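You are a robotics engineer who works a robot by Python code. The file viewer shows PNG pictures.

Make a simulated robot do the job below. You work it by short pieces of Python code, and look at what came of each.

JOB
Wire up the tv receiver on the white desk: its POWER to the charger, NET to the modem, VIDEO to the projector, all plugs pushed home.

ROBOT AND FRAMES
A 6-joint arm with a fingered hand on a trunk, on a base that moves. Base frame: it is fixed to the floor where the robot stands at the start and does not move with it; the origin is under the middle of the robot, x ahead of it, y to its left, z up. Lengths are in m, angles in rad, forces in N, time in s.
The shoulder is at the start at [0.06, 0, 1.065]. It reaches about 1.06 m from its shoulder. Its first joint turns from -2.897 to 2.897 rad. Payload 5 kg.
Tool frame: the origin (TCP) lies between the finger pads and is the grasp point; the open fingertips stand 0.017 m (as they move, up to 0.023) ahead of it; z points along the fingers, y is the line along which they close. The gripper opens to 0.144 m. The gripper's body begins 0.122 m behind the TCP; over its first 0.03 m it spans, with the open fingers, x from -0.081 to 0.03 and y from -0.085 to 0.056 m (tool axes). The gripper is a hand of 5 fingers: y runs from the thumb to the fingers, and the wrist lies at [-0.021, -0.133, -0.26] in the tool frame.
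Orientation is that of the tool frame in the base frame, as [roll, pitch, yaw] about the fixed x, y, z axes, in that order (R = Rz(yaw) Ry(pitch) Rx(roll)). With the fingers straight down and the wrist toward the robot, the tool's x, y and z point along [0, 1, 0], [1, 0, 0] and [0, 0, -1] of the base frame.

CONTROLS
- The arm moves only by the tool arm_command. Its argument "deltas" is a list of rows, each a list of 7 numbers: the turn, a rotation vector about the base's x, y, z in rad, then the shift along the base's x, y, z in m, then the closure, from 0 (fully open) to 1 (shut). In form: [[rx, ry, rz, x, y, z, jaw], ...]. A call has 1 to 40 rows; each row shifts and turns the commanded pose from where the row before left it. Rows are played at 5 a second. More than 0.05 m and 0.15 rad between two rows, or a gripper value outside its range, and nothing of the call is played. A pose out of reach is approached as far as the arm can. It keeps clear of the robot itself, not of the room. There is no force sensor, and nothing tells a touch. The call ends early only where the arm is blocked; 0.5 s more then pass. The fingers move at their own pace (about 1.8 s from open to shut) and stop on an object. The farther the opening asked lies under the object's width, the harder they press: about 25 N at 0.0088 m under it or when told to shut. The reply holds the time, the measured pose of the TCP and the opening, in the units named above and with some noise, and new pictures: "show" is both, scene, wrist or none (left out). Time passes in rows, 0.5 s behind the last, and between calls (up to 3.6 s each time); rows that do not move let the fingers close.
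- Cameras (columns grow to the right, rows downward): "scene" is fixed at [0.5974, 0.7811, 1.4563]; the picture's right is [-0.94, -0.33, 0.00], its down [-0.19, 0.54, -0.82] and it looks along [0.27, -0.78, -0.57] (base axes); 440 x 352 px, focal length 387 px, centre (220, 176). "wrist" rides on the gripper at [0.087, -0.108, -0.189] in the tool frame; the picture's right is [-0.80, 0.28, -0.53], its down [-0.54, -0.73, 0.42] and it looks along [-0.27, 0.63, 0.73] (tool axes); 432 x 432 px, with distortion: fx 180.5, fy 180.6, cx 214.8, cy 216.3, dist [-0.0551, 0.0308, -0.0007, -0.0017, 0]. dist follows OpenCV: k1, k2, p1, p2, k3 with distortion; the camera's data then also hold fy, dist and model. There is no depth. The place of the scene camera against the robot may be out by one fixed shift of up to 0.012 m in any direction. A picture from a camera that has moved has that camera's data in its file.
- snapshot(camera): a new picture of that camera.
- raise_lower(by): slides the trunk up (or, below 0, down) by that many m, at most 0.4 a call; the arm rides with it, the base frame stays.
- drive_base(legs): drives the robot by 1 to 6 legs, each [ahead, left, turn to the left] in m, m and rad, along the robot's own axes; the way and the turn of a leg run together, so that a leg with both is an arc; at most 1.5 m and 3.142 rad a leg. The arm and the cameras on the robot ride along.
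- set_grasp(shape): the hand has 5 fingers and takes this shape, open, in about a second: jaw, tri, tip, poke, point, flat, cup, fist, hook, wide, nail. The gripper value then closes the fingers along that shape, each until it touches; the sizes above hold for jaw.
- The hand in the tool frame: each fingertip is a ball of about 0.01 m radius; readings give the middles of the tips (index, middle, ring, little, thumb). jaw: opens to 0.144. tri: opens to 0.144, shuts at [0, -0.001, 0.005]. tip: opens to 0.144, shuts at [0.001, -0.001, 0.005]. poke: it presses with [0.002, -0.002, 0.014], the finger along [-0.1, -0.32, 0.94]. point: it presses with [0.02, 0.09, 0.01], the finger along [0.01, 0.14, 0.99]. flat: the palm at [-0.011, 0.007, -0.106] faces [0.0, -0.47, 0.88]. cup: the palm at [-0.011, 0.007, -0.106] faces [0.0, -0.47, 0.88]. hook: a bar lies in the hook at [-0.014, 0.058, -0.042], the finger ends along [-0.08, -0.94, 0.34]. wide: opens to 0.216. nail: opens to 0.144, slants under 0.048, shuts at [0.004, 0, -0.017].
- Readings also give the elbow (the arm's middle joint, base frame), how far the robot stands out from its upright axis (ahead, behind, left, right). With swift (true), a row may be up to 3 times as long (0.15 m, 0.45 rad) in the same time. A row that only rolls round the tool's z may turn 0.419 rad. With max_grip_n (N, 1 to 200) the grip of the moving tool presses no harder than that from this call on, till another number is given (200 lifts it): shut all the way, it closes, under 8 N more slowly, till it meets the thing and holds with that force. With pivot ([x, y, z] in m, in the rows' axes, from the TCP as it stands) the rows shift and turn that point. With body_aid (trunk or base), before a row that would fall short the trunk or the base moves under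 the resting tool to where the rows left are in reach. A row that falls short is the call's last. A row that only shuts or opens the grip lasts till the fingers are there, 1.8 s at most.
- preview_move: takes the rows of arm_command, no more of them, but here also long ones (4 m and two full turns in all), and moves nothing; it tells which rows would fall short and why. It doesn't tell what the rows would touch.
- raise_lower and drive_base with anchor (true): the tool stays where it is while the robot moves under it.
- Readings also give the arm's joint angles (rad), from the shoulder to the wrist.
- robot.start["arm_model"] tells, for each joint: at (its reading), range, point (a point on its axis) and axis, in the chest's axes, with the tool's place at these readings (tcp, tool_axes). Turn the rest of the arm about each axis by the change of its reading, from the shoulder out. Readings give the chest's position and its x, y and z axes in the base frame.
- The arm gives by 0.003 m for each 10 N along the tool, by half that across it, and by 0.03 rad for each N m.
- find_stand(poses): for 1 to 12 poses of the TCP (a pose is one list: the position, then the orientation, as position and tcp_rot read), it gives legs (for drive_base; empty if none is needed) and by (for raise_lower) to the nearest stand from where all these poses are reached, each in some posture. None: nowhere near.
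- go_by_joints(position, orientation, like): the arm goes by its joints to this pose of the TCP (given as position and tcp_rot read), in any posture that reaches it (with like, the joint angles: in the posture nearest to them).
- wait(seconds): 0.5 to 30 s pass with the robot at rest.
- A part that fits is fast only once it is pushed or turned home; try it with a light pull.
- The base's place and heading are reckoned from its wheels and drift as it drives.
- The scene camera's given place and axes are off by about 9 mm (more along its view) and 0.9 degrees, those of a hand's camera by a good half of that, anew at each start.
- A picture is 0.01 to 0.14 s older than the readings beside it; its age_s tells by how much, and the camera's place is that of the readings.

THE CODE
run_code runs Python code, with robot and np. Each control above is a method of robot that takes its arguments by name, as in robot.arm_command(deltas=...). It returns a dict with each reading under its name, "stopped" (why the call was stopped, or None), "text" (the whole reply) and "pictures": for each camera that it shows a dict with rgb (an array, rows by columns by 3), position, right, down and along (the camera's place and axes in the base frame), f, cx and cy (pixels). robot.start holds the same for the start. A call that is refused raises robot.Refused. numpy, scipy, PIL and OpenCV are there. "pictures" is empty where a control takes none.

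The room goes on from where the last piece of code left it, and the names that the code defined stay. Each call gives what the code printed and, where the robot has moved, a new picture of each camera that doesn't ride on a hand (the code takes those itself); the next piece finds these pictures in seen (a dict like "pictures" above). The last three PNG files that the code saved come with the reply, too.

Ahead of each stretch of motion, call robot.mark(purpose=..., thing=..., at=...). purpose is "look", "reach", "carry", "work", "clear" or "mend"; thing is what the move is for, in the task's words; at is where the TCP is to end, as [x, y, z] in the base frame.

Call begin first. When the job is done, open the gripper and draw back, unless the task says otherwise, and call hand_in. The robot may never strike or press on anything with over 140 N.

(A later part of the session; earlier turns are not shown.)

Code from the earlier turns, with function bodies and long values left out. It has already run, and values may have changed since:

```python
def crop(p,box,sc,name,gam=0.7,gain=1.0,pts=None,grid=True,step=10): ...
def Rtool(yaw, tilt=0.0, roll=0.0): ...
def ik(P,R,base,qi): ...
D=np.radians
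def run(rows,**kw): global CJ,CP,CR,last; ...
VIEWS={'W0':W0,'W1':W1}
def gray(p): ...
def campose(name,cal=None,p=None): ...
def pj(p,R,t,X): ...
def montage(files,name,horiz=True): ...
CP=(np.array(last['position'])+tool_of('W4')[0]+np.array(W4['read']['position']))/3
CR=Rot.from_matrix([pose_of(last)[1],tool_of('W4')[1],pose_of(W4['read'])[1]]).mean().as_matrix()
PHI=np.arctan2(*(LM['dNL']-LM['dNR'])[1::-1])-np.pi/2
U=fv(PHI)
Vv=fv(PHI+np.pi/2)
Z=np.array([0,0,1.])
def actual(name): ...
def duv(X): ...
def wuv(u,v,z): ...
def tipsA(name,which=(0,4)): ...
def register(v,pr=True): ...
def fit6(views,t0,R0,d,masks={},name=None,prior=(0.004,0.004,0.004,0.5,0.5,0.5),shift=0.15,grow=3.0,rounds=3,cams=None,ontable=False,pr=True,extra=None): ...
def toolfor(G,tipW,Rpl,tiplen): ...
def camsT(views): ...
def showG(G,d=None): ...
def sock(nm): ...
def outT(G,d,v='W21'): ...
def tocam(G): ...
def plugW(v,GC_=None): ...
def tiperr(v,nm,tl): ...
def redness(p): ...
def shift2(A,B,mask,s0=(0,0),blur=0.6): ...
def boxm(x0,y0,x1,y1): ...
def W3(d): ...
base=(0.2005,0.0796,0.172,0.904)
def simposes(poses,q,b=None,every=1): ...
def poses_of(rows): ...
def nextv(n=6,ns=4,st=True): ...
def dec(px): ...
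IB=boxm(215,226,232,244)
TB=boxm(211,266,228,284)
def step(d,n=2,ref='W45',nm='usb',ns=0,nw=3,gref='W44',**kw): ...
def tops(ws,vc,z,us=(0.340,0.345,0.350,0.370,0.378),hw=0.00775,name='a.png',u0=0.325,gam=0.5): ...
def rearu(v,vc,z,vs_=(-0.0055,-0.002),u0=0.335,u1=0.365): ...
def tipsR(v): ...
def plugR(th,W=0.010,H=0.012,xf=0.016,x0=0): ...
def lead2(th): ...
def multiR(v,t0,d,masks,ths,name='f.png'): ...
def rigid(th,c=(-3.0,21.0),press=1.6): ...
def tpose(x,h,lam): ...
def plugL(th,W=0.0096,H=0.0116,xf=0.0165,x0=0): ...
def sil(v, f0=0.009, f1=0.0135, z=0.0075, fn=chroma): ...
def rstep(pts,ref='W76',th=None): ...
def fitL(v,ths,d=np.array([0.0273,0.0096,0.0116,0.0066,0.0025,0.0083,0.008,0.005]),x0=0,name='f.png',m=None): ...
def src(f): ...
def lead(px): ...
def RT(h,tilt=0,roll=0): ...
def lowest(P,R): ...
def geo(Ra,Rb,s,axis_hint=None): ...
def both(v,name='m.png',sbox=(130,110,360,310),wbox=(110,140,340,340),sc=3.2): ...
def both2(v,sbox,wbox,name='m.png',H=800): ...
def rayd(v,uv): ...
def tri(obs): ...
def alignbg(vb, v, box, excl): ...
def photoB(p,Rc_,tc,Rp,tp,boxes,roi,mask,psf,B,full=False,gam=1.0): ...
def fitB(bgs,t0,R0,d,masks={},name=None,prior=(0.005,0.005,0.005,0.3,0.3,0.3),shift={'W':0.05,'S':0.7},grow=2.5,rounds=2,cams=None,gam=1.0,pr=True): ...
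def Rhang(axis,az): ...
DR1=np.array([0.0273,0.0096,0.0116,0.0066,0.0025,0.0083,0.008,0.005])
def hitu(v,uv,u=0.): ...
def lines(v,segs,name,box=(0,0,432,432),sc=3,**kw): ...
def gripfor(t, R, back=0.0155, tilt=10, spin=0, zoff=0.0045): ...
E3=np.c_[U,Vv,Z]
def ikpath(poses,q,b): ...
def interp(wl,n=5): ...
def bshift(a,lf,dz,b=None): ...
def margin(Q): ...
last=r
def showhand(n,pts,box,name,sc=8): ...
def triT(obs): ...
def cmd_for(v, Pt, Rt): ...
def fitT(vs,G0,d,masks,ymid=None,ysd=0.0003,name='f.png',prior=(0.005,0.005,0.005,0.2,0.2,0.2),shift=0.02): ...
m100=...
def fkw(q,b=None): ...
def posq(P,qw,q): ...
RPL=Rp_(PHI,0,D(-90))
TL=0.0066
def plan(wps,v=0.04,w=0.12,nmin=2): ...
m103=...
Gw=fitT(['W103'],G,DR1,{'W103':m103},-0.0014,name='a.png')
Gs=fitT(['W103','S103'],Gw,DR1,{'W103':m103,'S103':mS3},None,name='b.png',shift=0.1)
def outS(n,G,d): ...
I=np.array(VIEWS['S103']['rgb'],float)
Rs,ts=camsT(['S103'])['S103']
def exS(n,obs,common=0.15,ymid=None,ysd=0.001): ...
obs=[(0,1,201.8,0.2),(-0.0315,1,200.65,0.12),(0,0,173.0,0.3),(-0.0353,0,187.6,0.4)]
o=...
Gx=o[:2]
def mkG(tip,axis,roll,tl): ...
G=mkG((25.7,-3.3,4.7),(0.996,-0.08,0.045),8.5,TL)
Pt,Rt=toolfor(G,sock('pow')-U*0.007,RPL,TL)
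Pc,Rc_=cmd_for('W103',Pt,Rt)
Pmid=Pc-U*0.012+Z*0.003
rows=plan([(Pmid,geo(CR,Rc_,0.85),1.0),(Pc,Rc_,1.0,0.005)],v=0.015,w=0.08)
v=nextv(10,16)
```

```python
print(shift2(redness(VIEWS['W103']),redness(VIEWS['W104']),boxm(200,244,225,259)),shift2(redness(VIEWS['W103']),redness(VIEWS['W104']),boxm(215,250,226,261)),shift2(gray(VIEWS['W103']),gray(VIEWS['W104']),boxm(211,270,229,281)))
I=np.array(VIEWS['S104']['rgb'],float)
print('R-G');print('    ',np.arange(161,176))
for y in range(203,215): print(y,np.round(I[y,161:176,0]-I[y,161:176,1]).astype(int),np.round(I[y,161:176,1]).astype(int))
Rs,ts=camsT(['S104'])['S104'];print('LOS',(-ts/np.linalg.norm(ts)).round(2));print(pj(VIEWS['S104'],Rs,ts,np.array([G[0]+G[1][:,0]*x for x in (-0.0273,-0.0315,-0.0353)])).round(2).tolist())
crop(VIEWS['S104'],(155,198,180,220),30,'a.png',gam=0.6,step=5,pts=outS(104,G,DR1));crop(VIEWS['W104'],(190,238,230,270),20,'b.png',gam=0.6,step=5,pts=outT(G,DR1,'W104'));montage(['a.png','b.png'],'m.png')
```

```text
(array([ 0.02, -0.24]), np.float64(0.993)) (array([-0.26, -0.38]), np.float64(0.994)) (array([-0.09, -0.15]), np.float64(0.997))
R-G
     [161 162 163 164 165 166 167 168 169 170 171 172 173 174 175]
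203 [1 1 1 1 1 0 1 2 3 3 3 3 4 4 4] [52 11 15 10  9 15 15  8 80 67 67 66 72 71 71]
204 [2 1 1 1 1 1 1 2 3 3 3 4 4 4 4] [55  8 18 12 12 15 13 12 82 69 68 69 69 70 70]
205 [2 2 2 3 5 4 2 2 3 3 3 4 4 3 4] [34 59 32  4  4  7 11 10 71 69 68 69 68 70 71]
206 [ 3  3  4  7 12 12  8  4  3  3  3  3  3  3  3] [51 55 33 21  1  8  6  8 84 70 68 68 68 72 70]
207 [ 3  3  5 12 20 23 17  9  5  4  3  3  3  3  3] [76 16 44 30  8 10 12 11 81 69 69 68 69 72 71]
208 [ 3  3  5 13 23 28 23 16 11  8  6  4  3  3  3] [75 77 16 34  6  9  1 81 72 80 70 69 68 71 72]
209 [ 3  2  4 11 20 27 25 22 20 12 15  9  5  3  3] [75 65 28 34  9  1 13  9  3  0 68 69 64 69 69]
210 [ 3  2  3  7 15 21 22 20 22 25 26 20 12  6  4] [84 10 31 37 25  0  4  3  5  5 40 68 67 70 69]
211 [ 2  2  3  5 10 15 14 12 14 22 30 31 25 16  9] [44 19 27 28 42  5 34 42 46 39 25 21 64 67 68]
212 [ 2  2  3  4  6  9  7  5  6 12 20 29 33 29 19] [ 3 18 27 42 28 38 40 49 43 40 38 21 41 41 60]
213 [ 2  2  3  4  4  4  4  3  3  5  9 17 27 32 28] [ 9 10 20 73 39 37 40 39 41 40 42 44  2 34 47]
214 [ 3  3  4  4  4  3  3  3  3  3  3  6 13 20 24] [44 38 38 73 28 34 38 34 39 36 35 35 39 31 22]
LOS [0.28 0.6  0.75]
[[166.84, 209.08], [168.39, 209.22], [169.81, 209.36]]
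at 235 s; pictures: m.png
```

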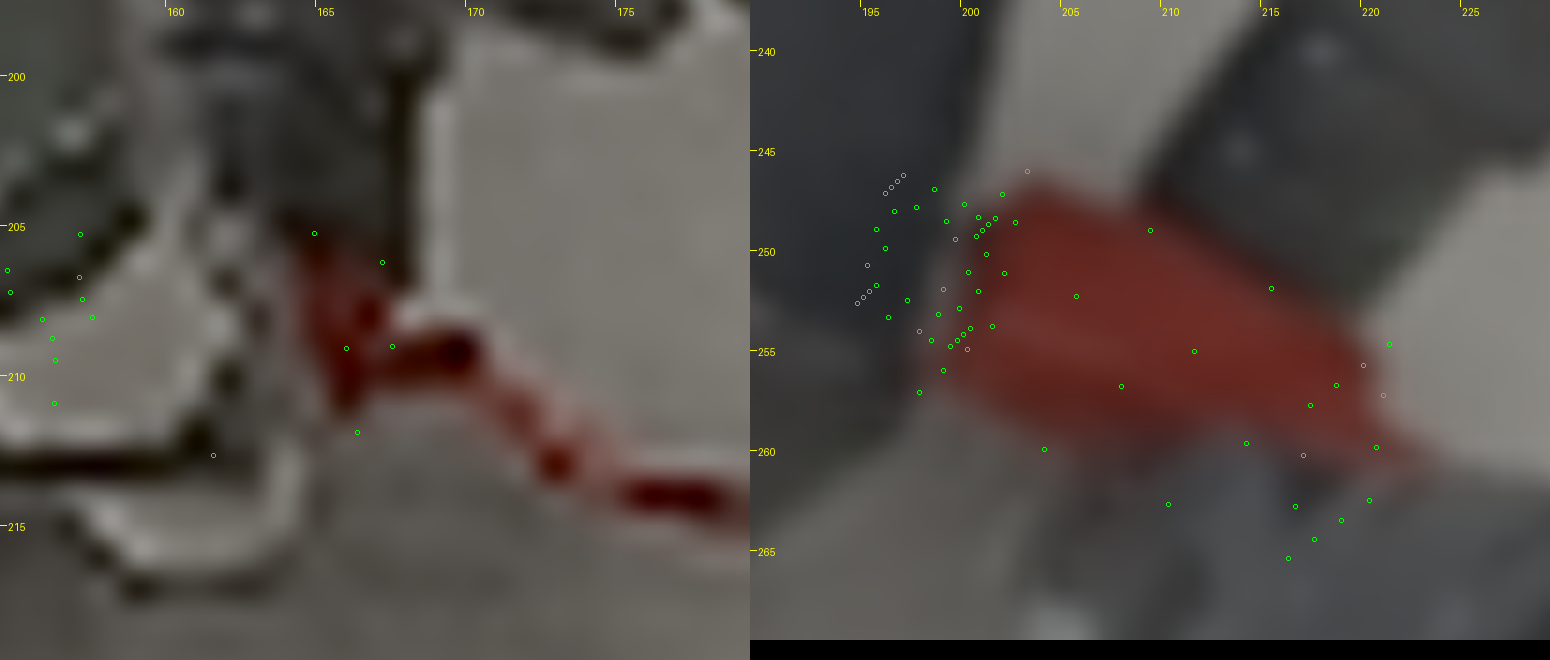

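```python
G=mkG((25.7,-3.1,4.6),(0.996,-0.084,0.047),8.5,TL);GC=tocam(G);PRr=boxm(216,251,226,261)
print(np.argwhere(TB).min(0),np.argwhere(TB).max(0),np.argwhere(IB).min(0),np.argwhere(IB).max(0))
e=tiperr('W104','pow',TL)*1000
robot.mark(purpose='work',thing='power lead plug into POWER',at=(CP+U*0.013).tolist())
v=step((3.8,-e[1],-e[2]),n=3,ref='W104',nm='pow',gref='W104',max_grip_n=10)
```

```text
[266 211] [283 227] [226 215] [243 231]
W104 tip-socket (u,v,z) mm [-6.18 -2.63 -0.37] rot about U,V,Z deg [-0.1  0.3  0.4]
t 236.2 stop None pos [0.997  0.1142 0.7955] err mm [-0.2 -0.1 -1.7] rot err [-0.0001  0.0067  0.0013] open 0.0087
  idx [0.0021, 0.0131, 0.0062] thumb [0.001, -0.0155, 0.0031] q [0.34, 0.906, 0.0, 0.902, -1.216, 1.375, 1.194] chest [0.1832, 0.3891, 0.9022]
W104 -> W105 n 86 near 49 chi 0.88 dTCP [ 2.87  2.58 -0.39] drot [0.4 0.5 1. ] sd [0.03 0.01 0.03]
W105 tip-socket (u,v,z) mm [-3.31 -0.02 -0.77] rot about U,V,Z deg [-0.1  0.3  0.4]
rear px [-0.08 -0.02] thumb [0.01 0.02] idx [ 0.09 -0.17] in-hand x,y [ 0.11 -0.03] => tip [-3.2   0.01 -0.77]
at 236 s; pictures: scene
```

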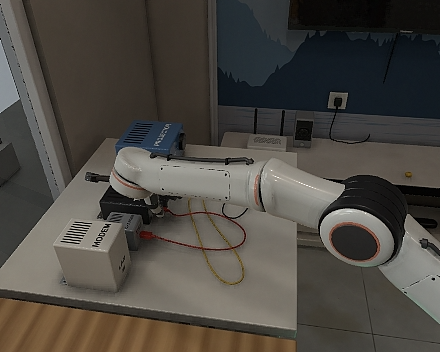

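```python
v=step((2.4,0,0.9),n=2,ref='W104',nm='pow',gref='W104',max_grip_n=10)
```

```text
t 236.7 stop None pos [1.0001 0.1151 0.7989] err mm [0.6 0.3 0.8] rot err [-0.0003  0.0086 -0.0047] open 0.0087
  idx [0.0021, 0.0131, 0.0062] thumb [0.001, -0.0155, 0.0031] q [0.34, 0.913, 0.0, 0.883, -1.215, 1.384, 1.183] chest [0.1832, 0.3891, 0.9022]
W104 -> W106 n 83 near 49 chi 0.92 dTCP [5.16 2.25 1.28] drot [-0.3 -0.7  1.4] sd [0.04 0.02 0.04]
W106 tip-socket (u,v,z) mm [-1.02 -0.35  0.93] rot about U,V,Z deg [-0.2  0.3  0.4]
rear px [-0.06  0.02] thumb [0.03 0.03] idx [ 0.08 -0.21] in-hand x,y [ 0.07 -0.07] => tip [-0.95 -0.28  0.93]
at 237 s; pictures: scene
```

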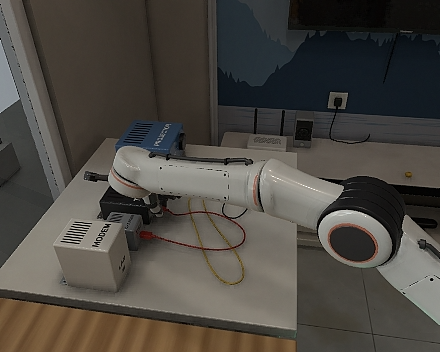

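```python
v=step((0.5,0.3,-0.7),n=1,ref='W104',nm='pow',gref='W104',max_grip_n=10)
```

```text
t 237.3 stop None pos [0.9992 0.1164 0.7966] err mm [-0.8  1.2 -0.8] rot err [-0.0003  0.0086 -0.0047] open 0.0087
  idx [0.0021, 0.0131, 0.0062] thumb [0.001, -0.0155, 0.0031] q [0.339, 0.918, 0.0, 0.878, -1.216, 1.386, 1.182] chest [0.1832, 0.3892, 0.9022]
W104 -> W107 n 82 near 49 chi 1.12 dTCP [ 6.31  2.63 -0.01] drot [-0.3 -0.4  0.8] sd [0.04 0.02 0.05]
W107 tip-socket (u,v,z) mm [ 0.14  0.03 -0.37] rot about U,V,Z deg [-0.2  0.3  0.4]
rear px [-0.14 -0.07] thumb [0.05 0.04] idx [ 0.11 -0.25] in-hand x,y [ 0.21 -0.01] => tip [ 0.35  0.04 -0.37]
at 237 s; pictures: scene
```

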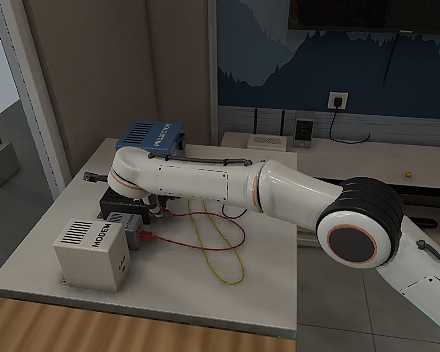

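```python
v=step((1.8,0.1,0.35),n=2,ref='W104',nm='pow',gref='W104',max_grip_n=10)
crop(VIEWS[v],(190,235,235,280),16,'a.png',gam=0.55,step=5)
```

```text
t 237.9 stop None pos [1.0011 0.1144 0.7986] err mm [-0.6 -1.2  0.8] rot err [-0.0003  0.0086 -0.0047] open 0.0084
  idx [0.0021, 0.0131, 0.0062] thumb [-0.0008, -0.0142, 0.0035] q [0.34, 0.922, 0.0, 0.869, -1.216, 1.389, 1.176] chest [0.1831, 0.3891, 0.9022]
W104 -> W108 n 82 near 48 chi 1.18 dTCP [6.73 2.15 0.73] drot [-0.1 -0.3  0.4] sd [0.04 0.02 0.05]
W108 tip-socket (u,v,z) mm [ 0.56 -0.47  0.37] rot about U,V,Z deg [-0.1  0.3  0.4]
rear px [0.24 0.33] thumb [0.22 0.03] idx [ 0.08 -0.15] in-hand x,y [-0.47 -0.24] => tip [ 0.09 -0.23  0.37]
at 238 s; pictures: scene, a.png
```

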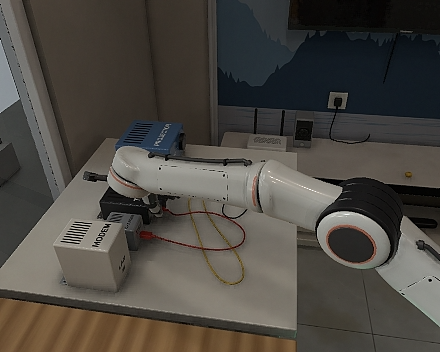

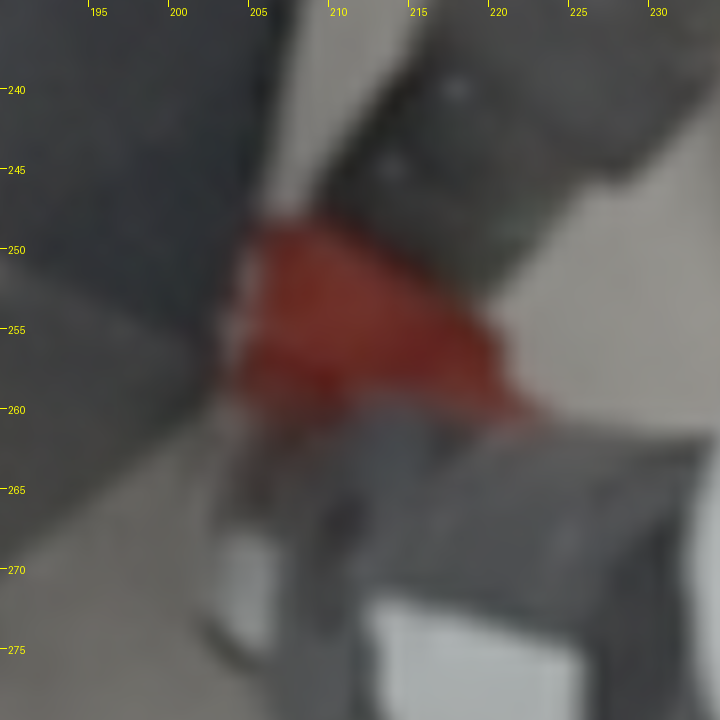

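```python
v=step((-1.7,0.45,0.2),n=2,ref='W104',nm='pow',gref='W104',max_grip_n=10)
```

```text
t 238.7 stop None pos [1.0013 0.1158 0.7986] err mm [1.3 0.1 0.6] rot err [-0.0003  0.0086 -0.0047] open 0.0084
  idx [0.0021, 0.0131, 0.0062] thumb [-0.0008, -0.0142, 0.0035] q [0.339, 0.918, 0.0, 0.874, -1.216, 1.389, 1.18] chest [0.1832, 0.3891, 0.9022]
W104 -> W109 n 82 near 49 chi 0.89 dTCP [6.63 2.57 1.5 ] drot [-1.  -1.3  1.3] sd [0.04 0.02 0.05]
W109 tip-socket (u,v,z) mm [ 0.45 -0.02  1.16] rot about U,V,Z deg [-0.2  0.2  0.4]
rear px [0.04 0.13] thumb [ 0.24 -0.01] idx [ 0.1  -0.24] in-hand x,y [-0.11 -0.13] => tip [0.34 0.11 1.16]
at 239 s; pictures: scene
```

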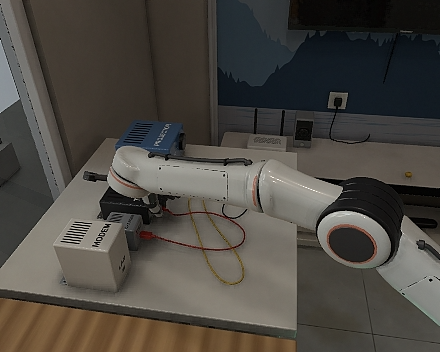

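```python
v=step((1.7,0.55,0.1),n=2,ref='W104',nm='pow',gref='W104',max_grip_n=10)
```

```text
t 239.2 stop None pos [1.0014 0.1161 0.7986] err mm [-0.1 -0.5  0.5] rot err [-0.0003  0.0086 -0.0047] open 0.0083
  idx [0.0002, 0.0129, 0.0055] thumb [-0.0008, -0.0142, 0.0035] q [0.339, 0.918, 0.0, 0.873, -1.216, 1.391, 1.178] chest [0.1831, 0.3891, 0.9022]
W104 -> W110 n 83 near 49 chi 1.08 dTCP [6.56 2.88 1.49] drot [-0.8 -1.3  0.9] sd [0.05 0.02 0.05]
W110 tip-socket (u,v,z) mm [0.39 0.27 1.16] rot about U,V,Z deg [-0.2  0.2  0.4]
rear px [-0.07  0.07] thumb [ 0.18 -0.08] idx [ 0.12 -0.27] in-hand x,y [ 0.06 -0.14] => tip [0.45 0.41 1.16]
at 239 s; pictures: scene
```

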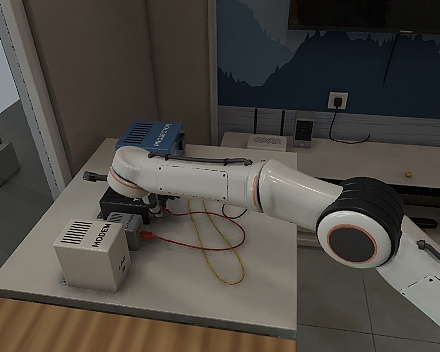

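```python
v=step((1.1,0.15,-0.1),n=1,ref='W104',nm='pow',gref='W104',max_grip_n=10)
```

```text
t 239.7 stop None pos [1.0005 0.117  0.798 ] err mm [-2.1  0.1  0. ] rot err [-0.0003  0.0086 -0.0067] open 0.0083
  idx [0.0002, 0.0129, 0.0055] thumb [-0.0008, -0.0142, 0.0035] q [0.337, 0.923, 0.0, 0.867, -1.218, 1.395, 1.178] chest [0.183, 0.3891, 0.9022]
W104 -> W111 n 81 near 49 chi 0.99 dTCP [7.46 3.42 0.42] drot [-0.6 -0.4 -0.5] sd [0.05 0.02 0.05]
W111 tip-socket (u,v,z) mm [1.29 0.78 0.06] rot about U,V,Z deg [-0.2  0.3  0.3]
rear px [-0.05  0.  ] thumb [ 0.27 -0.07] idx [ 0.22 -0.26] in-hand x,y [ 0.06 -0.04] => tip [1.35 0.82 0.06]
at 240 s; pictures: scene
```

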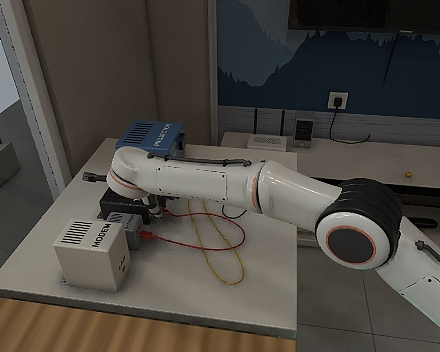

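```python
v=step((1.5,-0.1,0.35),n=2,ref='W104',nm='pow',gref='W104',max_grip_n=10,ns=8)
both2(v,(150,195,185,225),(195,238,235,278),H=640)
```

```text
t 240.3 stop None pos [1.0025 0.1166 0.7974] err mm [-1.6 -0.5 -0.9] rot err [-0.0003  0.0086 -0.0067] open 0.0083
  idx [0.0002, 0.0129, 0.0055] thumb [-0.0006, -0.0153, 0.0044] q [0.337, 0.929, 0.0, 0.857, -1.218, 1.4, 1.171] chest [0.1828, 0.3891, 0.9022]
W104 -> W112 n 79 near 48 chi 1.06 dTCP [8.15 2.85 1.55] drot [-1.  -0.7 -0.4] sd [0.05 0.03 0.05]
W112 tip-socket (u,v,z) mm [1.97 0.2  1.2 ] rot about U,V,Z deg [-0.2  0.3  0.3]
rear px [0.67 0.43] thumb [0.59 0.08] idx [ 0.24 -0.17] in-hand x,y [-1.07 -0.05] => tip [0.9  0.25 1.2 ]
at 241 s; pictures: scene, m.png
```

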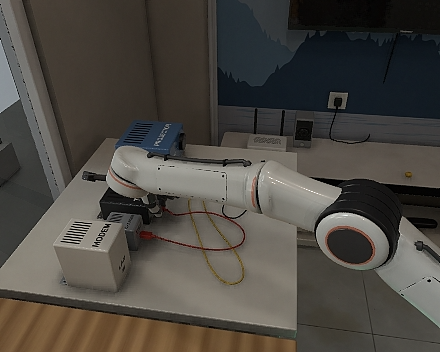

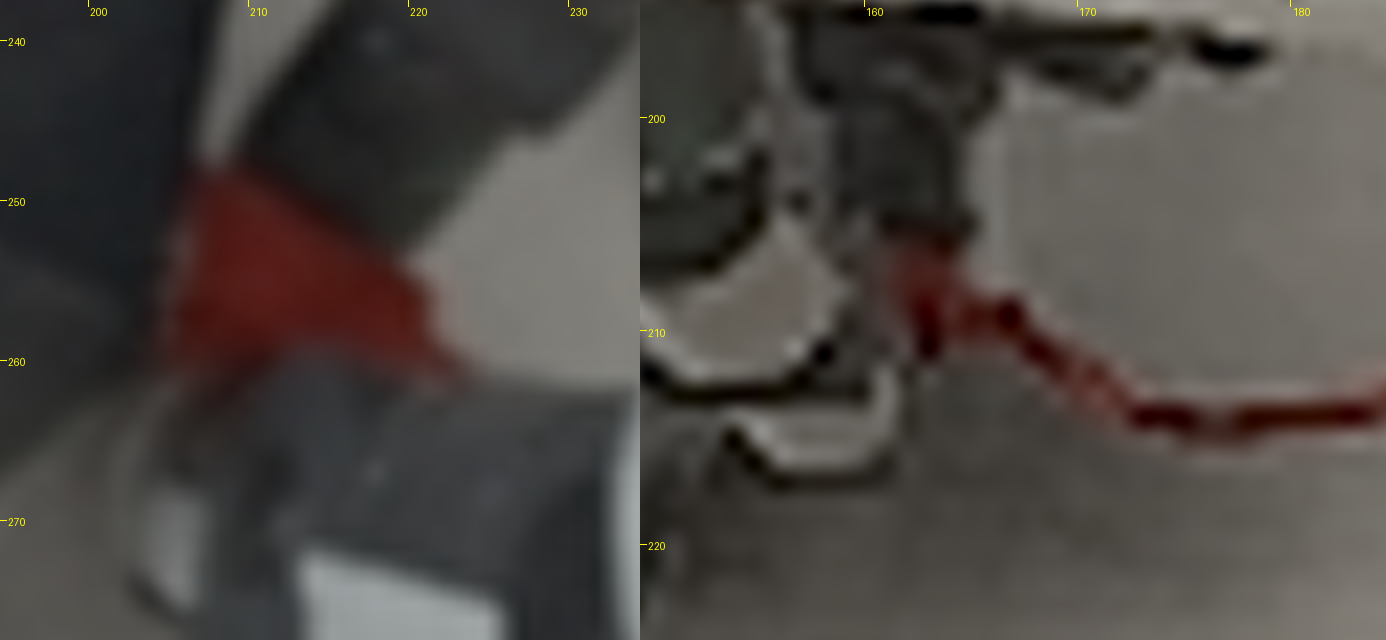

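```python
def bootu(s,ref='S104',box=(166,206,172,213),s0=(-3,0)):
    m=np.zeros((352,440),bool);m[box[1]:box[3],box[0]:box[2]]=True
    return shift2(redness(VIEWS[ref]),redness(VIEWS[s]),m,s0),shift2(gray(VIEWS[ref]),gray(VIEWS[s]),m,s0)
print(bootu('S112'));J=np.array([pj(VIEWS['S104'],*campose('S104'),wuv(0.335,0.389,0.794)+d*0.001)[0]-pj(VIEWS['S104'],*campose('S104'),wuv(0.335,0.389,0.794))[0] for d in (U,Vv,Z)]);print(J.round(3))
v=step((1.5,0.6,-0.3),n=2,ref='W104',nm='pow',gref='W104',max_grip_n=13,ns=8);print(bootu('S'+v[1:]))
both2(v,(150,195,185,225),(195,238,235,278),H=640)
```

```text
((array([-3.1 , -0.11]), np.float64(0.957)), (array([-3.31, -0.15]), np.float64(0.884)))
[[-0.372 -0.037]
 [-0.103  0.247]
 [-0.034 -0.294]]
t 241.4 stop None pos [1.0046 0.1163 0.7989] err mm [-0.8 -1.7  0.9] rot err [-0.0002  0.0077 -0.0037] open 0.0091
  idx [0.0015, 0.0134, 0.0059] thumb [-0.0014, -0.0152, 0.0034] q [0.337, 0.939, 0.0, 0.841, -1.22, 1.408, 1.162] chest [0.1827, 0.389, 0.9022]
W104 -> W113 n 77 near 46 chi 1.17 dTCP [9.65 2.87 0.95] drot [-1.   1.4 -0.8] sd [0.06 0.04 0.06]
W113 tip-socket (u,v,z) mm [3.47 0.22 0.54] rot about U,V,Z deg [-0.2  0.4  0.3]
rear px [1.05 0.4 ] thumb [0.78 0.19] idx [ 0.13 -0.52] in-hand x,y [-1.54  0.26] => tip [ 1.93 -0.04  0.54]
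((array([-3.48, -0.17]), np.float64(0.944)), (array([-3.75, -0.35]), np.float64(0.841)))
at 241 s; pictures: scene, m.png
```

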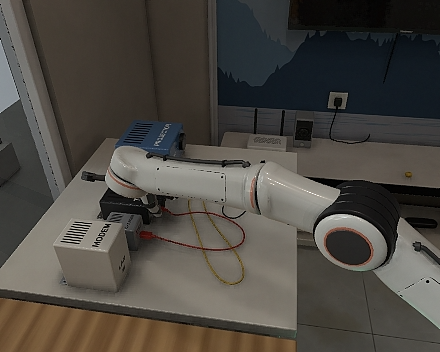

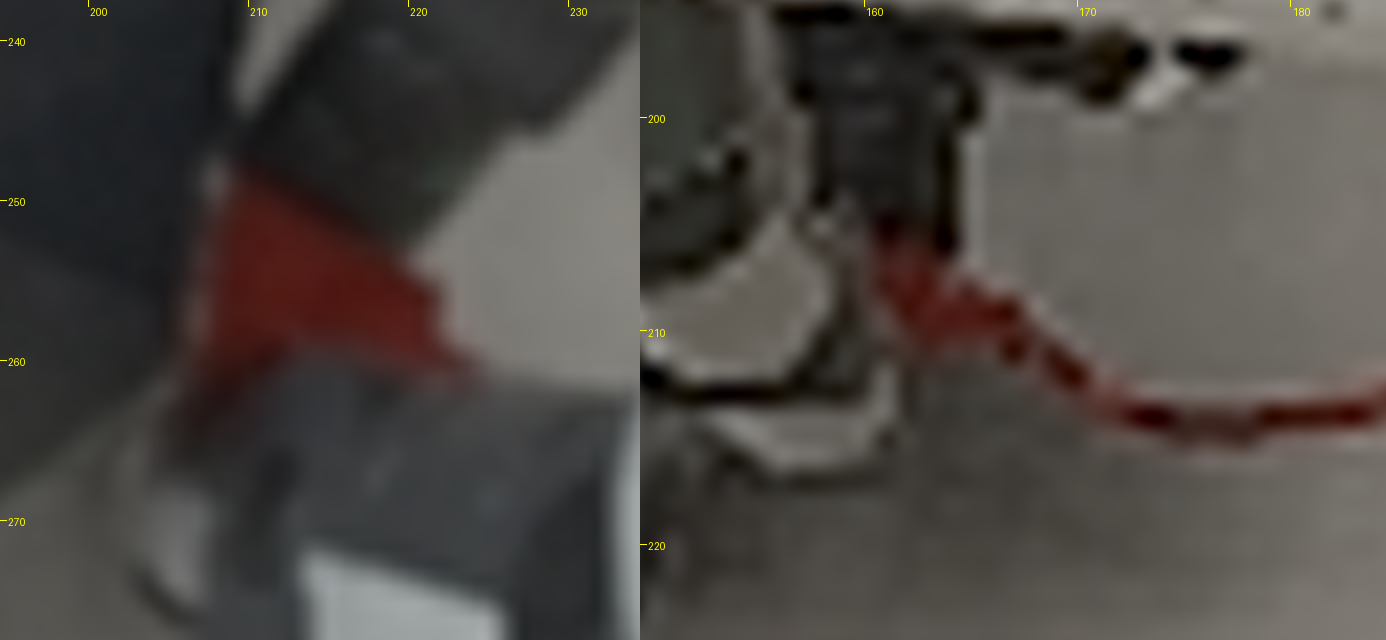

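```python
v=step((2.0,0.2,-0.1),n=2,ref='W104',nm='pow',gref='W104',max_grip_n=13,ns=8);print(bootu('S'+v[1:],s0=(-4,0)))
both2(v,(150,195,185,225),(195,238,235,278),H=640)
```

```text
t 242.0 stop None pos [1.0053 0.1172 0.7975] err mm [-2.1 -1.3 -0.4] rot err [-0.0022  0.0074 -0.0038] open 0.009
  idx [0.0015, 0.0134, 0.0059] thumb [-0.0016, -0.0156, 0.0028] q [0.335, 0.944, 0.0, 0.831, -1.22, 1.412, 1.159] chest [0.1835, 0.3875, 0.9038]
W104 -> W114 n 77 near 46 chi 1.18 dTCP [10.79  2.82  0.42] drot [-0.8  1.6 -1. ] sd [0.06 0.04 0.06]
W114 tip-socket (u,v,z) mm [4.61 0.16 0.01] rot about U,V,Z deg [-0.2  0.4  0.3]
rear px [1.4  0.53] thumb [1.08 0.23] idx [ 0.24 -0.68] in-hand x,y [-2.05  0.35] => tip [ 2.56 -0.19  0.01]
((array([-3.71, -0.09]), np.float64(0.939)), (array([-4.18, -0.14]), np.float64(0.845)))
at 242 s; pictures: scene, m.png
```

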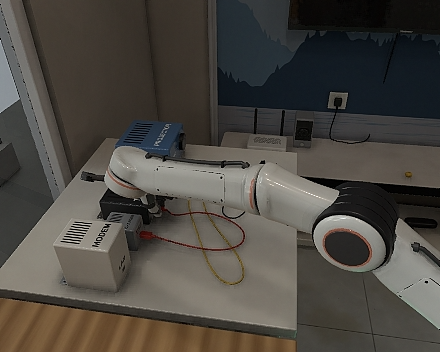

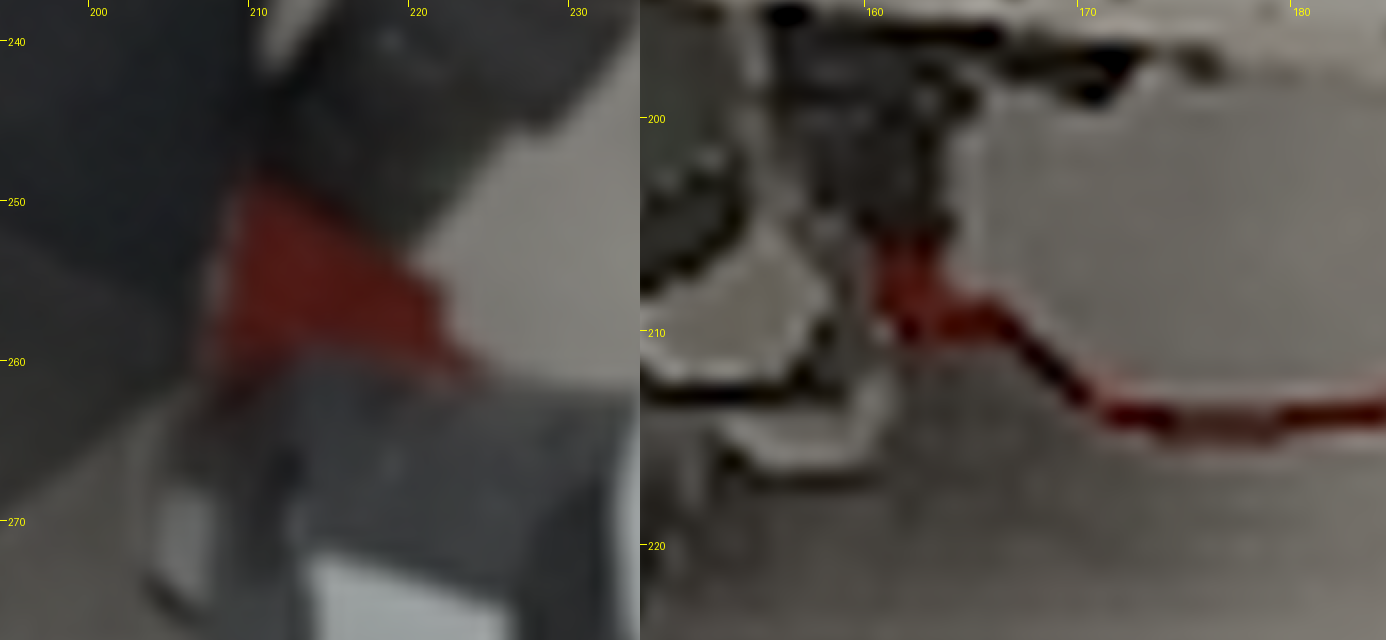

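```python
v=step((2.0,0.3,0.0),n=2,ref='W104',nm='pow',gref='W104',max_grip_n=14,ns=8);print(bootu('S'+v[1:],s0=(-4.5,0)))
both2(v,(150,195,185,225),(195,238,235,278),H=640)
```

```text
t 242.8 stop None pos [1.0083 0.1182 0.7977] err mm [-1.  -1.  -0.2] rot err [-0.0024  0.0094 -0.0038] open 0.0091
  idx [0.0019, 0.0142, 0.0051] thumb [-0.0011, -0.0146, 0.0031] q [0.333, 0.958, 0.0, 0.806, -1.222, 1.424, 1.148] chest [0.1836, 0.3875, 0.9038]
W104 -> W115 n 78 near 47 chi 1.43 dTCP [13.72  3.47  0.62] drot [-1.3  2.2 -0.8] sd [0.06 0.04 0.07]
W115 tip-socket (u,v,z) mm [7.53 0.81 0.19] rot about U,V,Z deg [-0.2  0.4  0.3]
rear px [1.38 0.24] thumb [1.08 0.16] idx [ 2.73 -4.07] in-hand x,y [-1.89  0.69] => tip [5.64 0.12 0.19]
((array([-4.86, -0.17]), np.float64(0.929)), (array([-5.63, -0.49]), np.float64(0.83)))
at 243 s; pictures: scene, m.png
```

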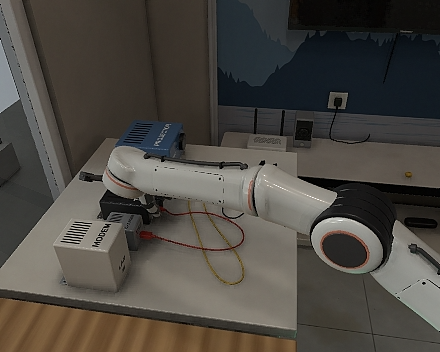

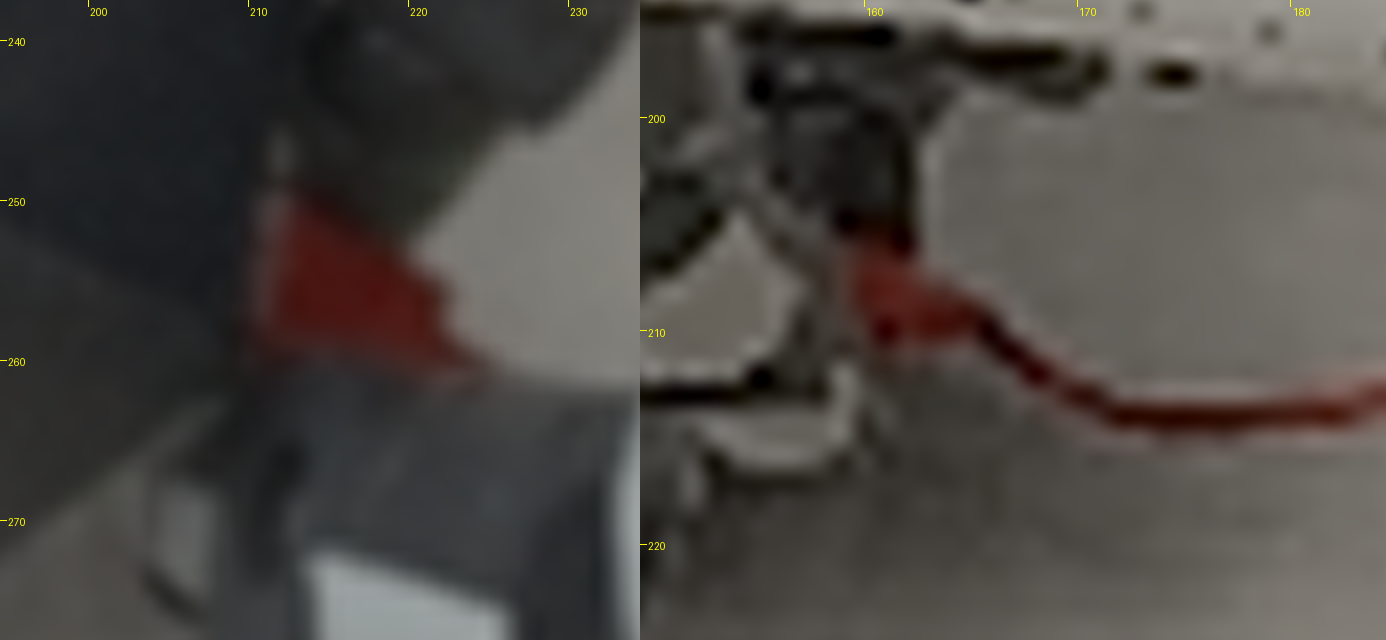

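```python
v=step((2.0,0.2,0.0),n=2,ref='W104',nm='pow',gref='W104',max_grip_n=14,ns=8);print(bootu('S'+v[1:],s0=(-5,0)))
both2(v,(150,195,185,225),(195,238,235,278),H=640)
```

```text
t 243.5 stop None pos [1.0089 0.1195 0.7969] err mm [-2.3 -0.3 -1. ] rot err [-0.0004  0.0096 -0.0037] open 0.0075
  idx [0.0019, 0.0142, 0.0051] thumb [-0.0007, -0.0139, 0.0033] q [0.333, 0.963, 0.0, 0.799, -1.222, 1.428, 1.145] chest [0.1836, 0.3875, 0.9038]
W104 -> W116 n 77 near 46 chi 1.34 dTCP [14.6   3.26  0.21] drot [-1.3  1.7 -0.8] sd [0.06 0.05 0.08]
W116 tip-socket (u,v,z) mm [ 8.42  0.6  -0.2 ] rot about U,V,Z deg [-0.2  0.4  0.3]
rear px [1.22 0.08] thumb [ 1.02 -0.55] idx [ 4.68 -6.43] in-hand x,y [-1.6   0.78] => tip [ 6.82 -0.18 -0.2 ]
((array([-5.1 , -0.05]), np.float64(0.946)), (array([-5.57, -0.14]), np.float64(0.828)))
at 244 s; pictures: scene, m.png
```

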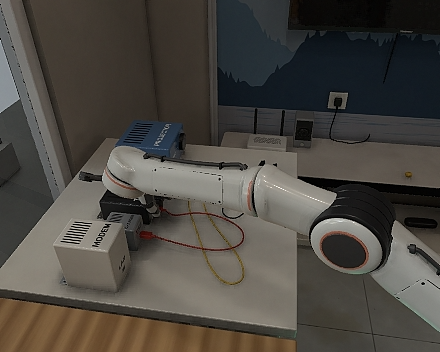

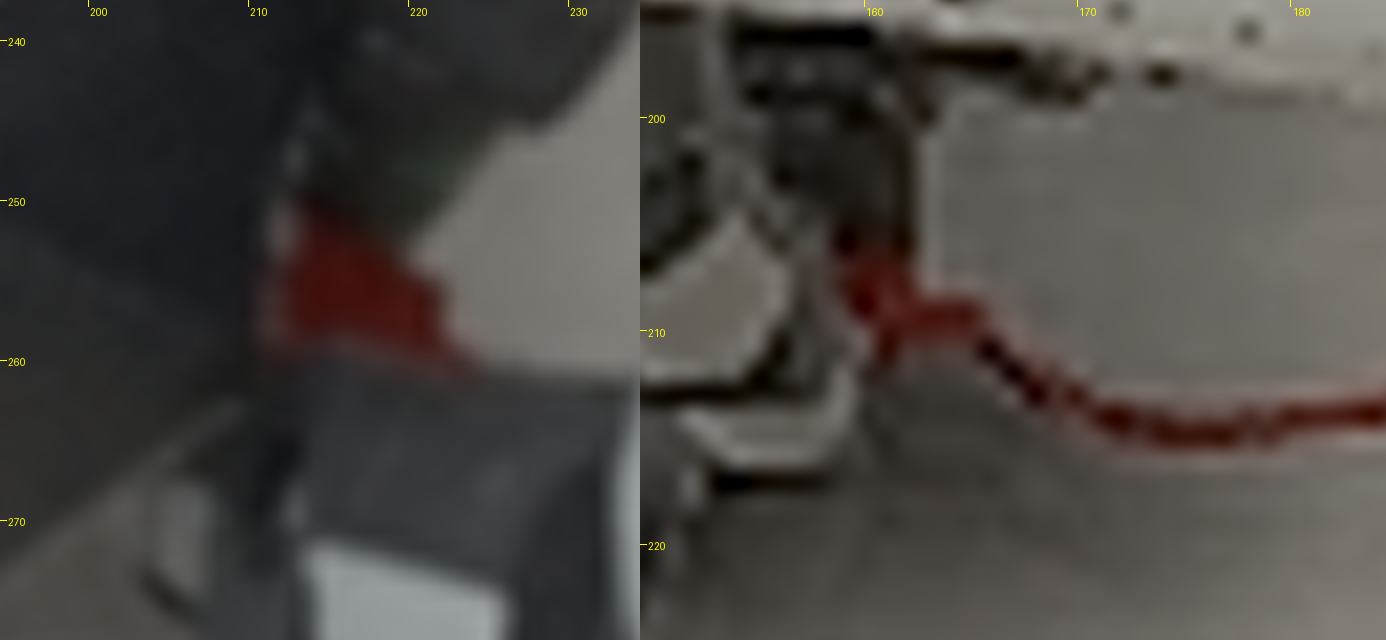

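```python
v=step((1.3,0.2,0.1),n=2,ref='W104',nm='pow',gref='W104',max_grip_n=14,ns=8);print(bootu('S'+v[1:],s0=(-5,0)))
print([rearu(w,0.389,0.7987,vs_=(-0.005,-0.002),u0=0.335,u1=0.36) for w in ('W113','W114','W115','W116','W117')])
tops(['W114','W115','W116','W117'],0.389,0.7987,us=(0.340,0.345,0.3507,0.378),hw=0.0058)
```

```text
t 244.1 stop None pos [1.0094 0.1194 0.7971] err mm [-3.1 -0.8 -0.9] rot err [-0.0004  0.0096 -0.0057] open 0.0075
  idx [0.0019, 0.0142, 0.0051] thumb [-0.002, -0.0134, 0.0036] q [0.333, 0.967, 0.0, 0.791, -1.223, 1.431, 1.14] chest [0.1834, 0.3874, 0.9038]
W104 -> W117 n 77 near 46 chi 1.33 dTCP [15.09  3.01  0.36] drot [-1.3  2.2 -1.3] sd [0.06 0.05 0.08]
W117 tip-socket (u,v,z) mm [ 8.9   0.35 -0.06] rot about U,V,Z deg [-0.2  0.4  0.3]
rear px [1.4  0.13] thumb [ 1.18 -0.48] idx [ 4.7  -6.46] in-hand x,y [-1.86  0.84] => tip [ 7.04 -0.49 -0.06]
((array([-4.75, -0.13]), np.float64(0.925)), (array([-5.76, -0.6 ]), np.float64(0.826)))
[np.float64(345.68), np.float64(346.73), np.float64(349.63), np.float64(350.66), np.float64(350.66)]
at 244 s; pictures: scene, a.png
```

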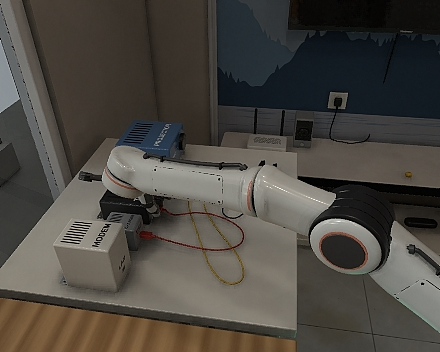

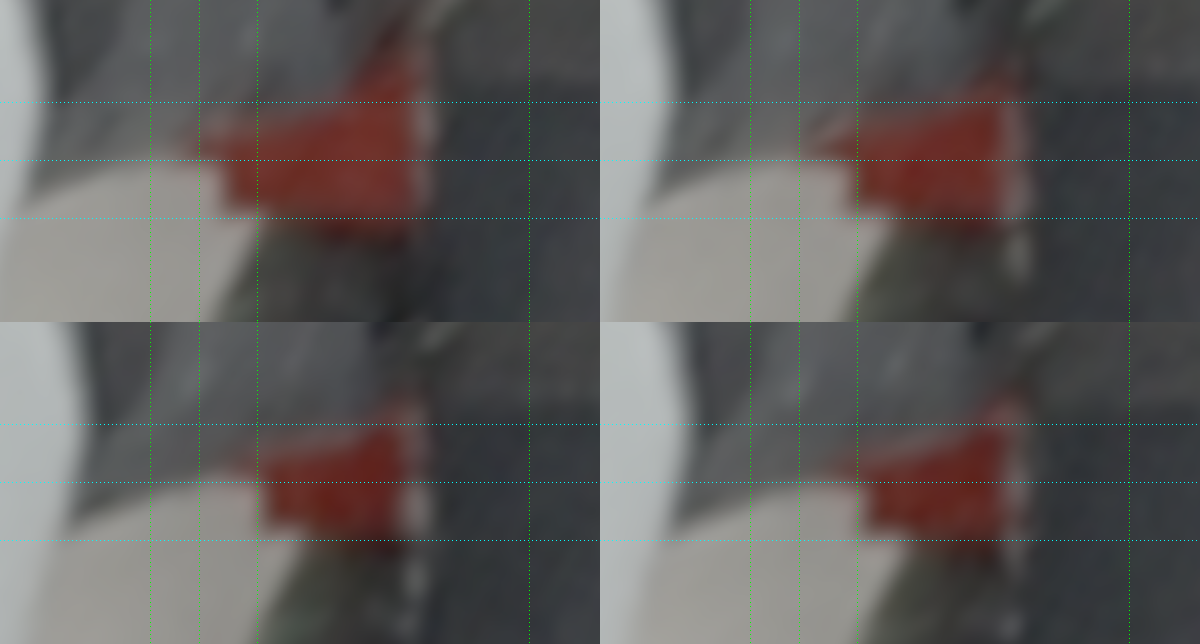

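```python
robot.mark(purpose='work',thing='power lead plug, light pull',at=(CP-U*0.006).tolist())
v=step((-6.3,-1.2,0.1),n=4,ref='W104',nm='pow',gref='W104',max_grip_n=9,ns=8);print(bootu('S'+v[1:],s0=(-5,0)))
print(rearu(v,0.389,0.7987,vs_=(-0.005,-0.002),u0=0.335,u1=0.36))
tops(['W117',v],0.389,0.7987,us=(0.340,0.345,0.3507,0.378),hw=0.0058)
```

```text
t 245.4 stop None pos [1.0072 0.1192 0.7982] err mm [0.7 1.3 0.1] rot err [ 0.0008  0.0078 -0.0016] open 0.0073
  idx [0.0019, 0.0142, 0.0051] thumb [0.0021, -0.0157, 0.0046] q [0.335, 0.946, 0.0, 0.826, -1.218, 1.41, 1.157] chest [0.1843, 0.3893, 0.9049]
W104 -> W118 n 77 near 47 chi 1.31 dTCP [13.71  3.46  0.9 ] drot [-1.7 -1.2  3.9] sd [0.06 0.04 0.07]
W118 tip-socket (u,v,z) mm [7.53 0.93 0.56] rot about U,V,Z deg [-0.2  0.2  0.6]
rear px [ 0.19 -0.13] thumb [-0.38 -0.99] idx [ 2.19 -3.16] in-hand x,y [-0.18  0.3 ] => tip [7.35 0.63 0.56]
((array([-5.33,  0.07]), np.float64(0.945)), (array([-5.73, -0.02]), np.float64(0.888)))
350.76
at 245 s; pictures: scene, a.png
```

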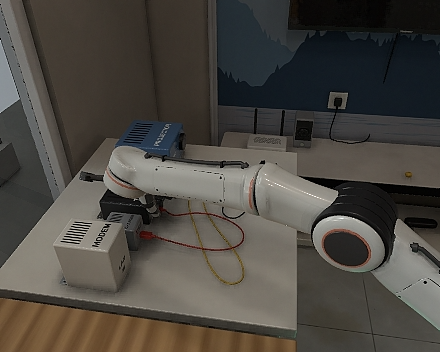

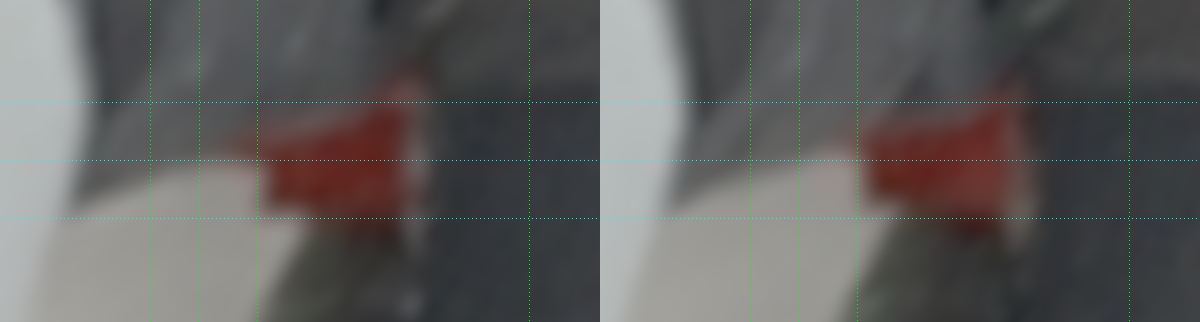

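```python
v=step((-1.5,-0.2,0.0),n=2,ref='W104',nm='pow',gref='W104',max_grip_n=9,ns=8);print(bootu('S'+v[1:],s0=(-5,0)))
print(rearu(v,0.389,0.7987,vs_=(-0.005,-0.002),u0=0.335,u1=0.36))
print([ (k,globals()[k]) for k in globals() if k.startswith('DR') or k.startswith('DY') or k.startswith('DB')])
tops(['W103','W102','W104',v],0.4859,0.7989,us=(0.345,0.3507,0.376,0.378),hw=0.00775)
```

```text
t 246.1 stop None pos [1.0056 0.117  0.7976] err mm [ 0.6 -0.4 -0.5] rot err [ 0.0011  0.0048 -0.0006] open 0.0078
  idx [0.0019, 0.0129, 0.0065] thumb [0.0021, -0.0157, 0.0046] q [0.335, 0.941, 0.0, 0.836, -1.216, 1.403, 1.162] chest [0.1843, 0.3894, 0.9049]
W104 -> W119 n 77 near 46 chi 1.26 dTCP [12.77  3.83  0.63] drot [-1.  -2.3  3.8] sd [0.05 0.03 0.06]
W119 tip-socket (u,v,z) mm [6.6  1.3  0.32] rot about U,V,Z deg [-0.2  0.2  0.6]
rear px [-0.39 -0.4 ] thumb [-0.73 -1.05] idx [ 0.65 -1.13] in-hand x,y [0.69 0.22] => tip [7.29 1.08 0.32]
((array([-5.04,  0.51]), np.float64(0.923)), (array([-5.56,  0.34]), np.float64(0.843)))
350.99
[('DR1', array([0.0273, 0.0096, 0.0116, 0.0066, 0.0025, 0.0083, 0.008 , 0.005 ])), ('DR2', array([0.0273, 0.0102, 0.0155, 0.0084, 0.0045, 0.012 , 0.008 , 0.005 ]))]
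at 246 s; pictures: scene, a.png
```

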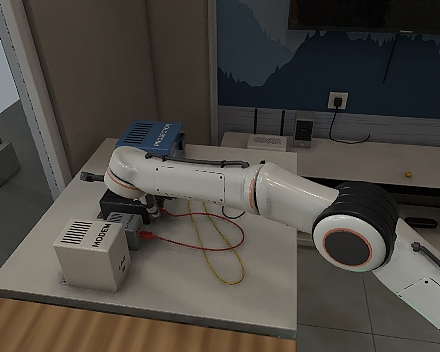

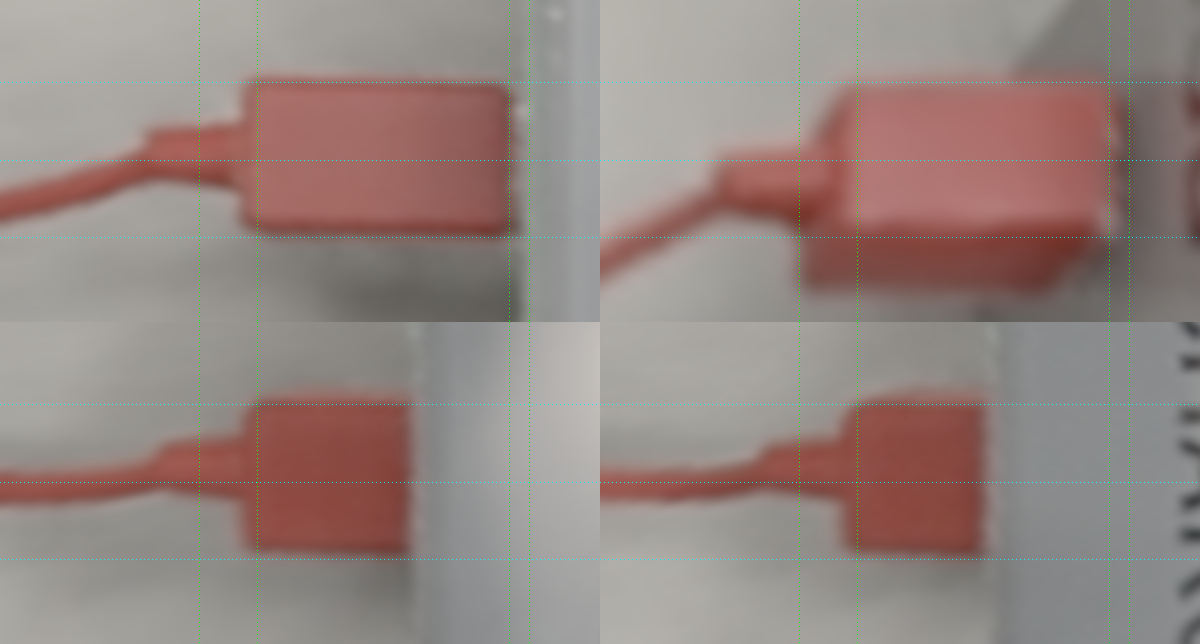

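```python
Pa,Ra_=actual('W104');OFF3=Pa-(CP-W3(np.array([12.1,3.85,1.47])/1000)*0) 
Pn,Rn=actual('W119');print('now',((duv(Pn)-duv(CP))*1000).round(1))
OFF3=W3(np.array([-0.0002,-0.0052,0.0]));RO3=Rn@CR.T
Rt=Rtool(PHI+D(3.5),D(9),D(2));MIDP=np.array([0.0008,-0.001,0.005])
Pt=wuv(0.358,0.4863,0.7941)-Rt@MIDP;Pc=Pt-OFF3;Rc_=RO3.T@Rt
print((Rt@np.array([0.002,0.033,0.0018]))@E3,ik(Pc,Rc_,base,np.array(last['joint angles'])))
robot.mark(purpose='clear',thing='power lead plug at POWER',at=(CP+Z*0.026).tolist())
run([[0,0,0,*(U*0.0006),0.83]],max_grip_n=9)
P0=CP.copy()
rows=plan([(P0+Z*0.022-U*0.005,geo(CR,Rc_,0.2),0.82,0.012),((P0+Pc)/2+Z*0.032-U*0.01,geo(CR,Rc_,0.6),0.81),(Pc+Z*0.022-U*0.004,Rc_,0.80),(Pc,Rc_,0.80,0.01)],v=0.025,w=0.1);print(len(rows))
robot.mark(purpose='reach',thing='power lead plug at the charger',at=Pc.tolist())
run(rows[:-3])
v=nextv(6,8);register(v);print([duv(a).round(4) for a in tipsA(v)]);both2(v,(120,190,200,260),(170,215,260,305),H=640)
```

```text
now [ 1.  -5.6 -0.3]
[ 0.0042799  -0.03272736 -0.00261576] (array([ 0.30228841,  0.70894895,  0.        ,  1.17694353, -0.94183019,  1.1434416 ,  1.23219548]), np.float64(1.101472557963996e-09))
t 247.6 stop None pos [1.0052 0.1171 0.7973] err mm [-0.4 -0.4 -0.8] rot err [ 0.0009  0.0068 -0.0006] open 0.0239
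  idx [0.001, 0.0233, 0.0054] thumb [0.0011, -0.023, 0.0041] q [0.335, 0.941, 0.0, 0.836, -1.218, 1.407, 1.164] chest [0.1842, 0.3893, 0.9049]
10
t 250.1 stop None pos [0.9857 0.2101 0.822 ] err mm [3.  0.3 1.2] rot err [-0.0031  0.0045  0.0036] open 0.029
  idx [-0.0001, 0.0235, 0.0054] thumb [0.0001, -0.0265, 0.004] q [0.3, 0.674, 0.0, 1.173, -0.942, 1.18, 1.19] chest [0.1841, 0.3895, 0.9049]
W120 n 11 rms 0.035 dv [ 0.6  0.6  0.4 -0.5  0.3 -0.2] TCP [0.9855 0.2052 0.8228] vs cmd [ 2.9 -4.6  1.9] [-0.003   0.0048 -0.001 ]
[array([0.3568, 0.462 , 0.8166]), array([0.3538, 0.5118, 0.8197])]
at 250 s; pictures: scene, m.png
```

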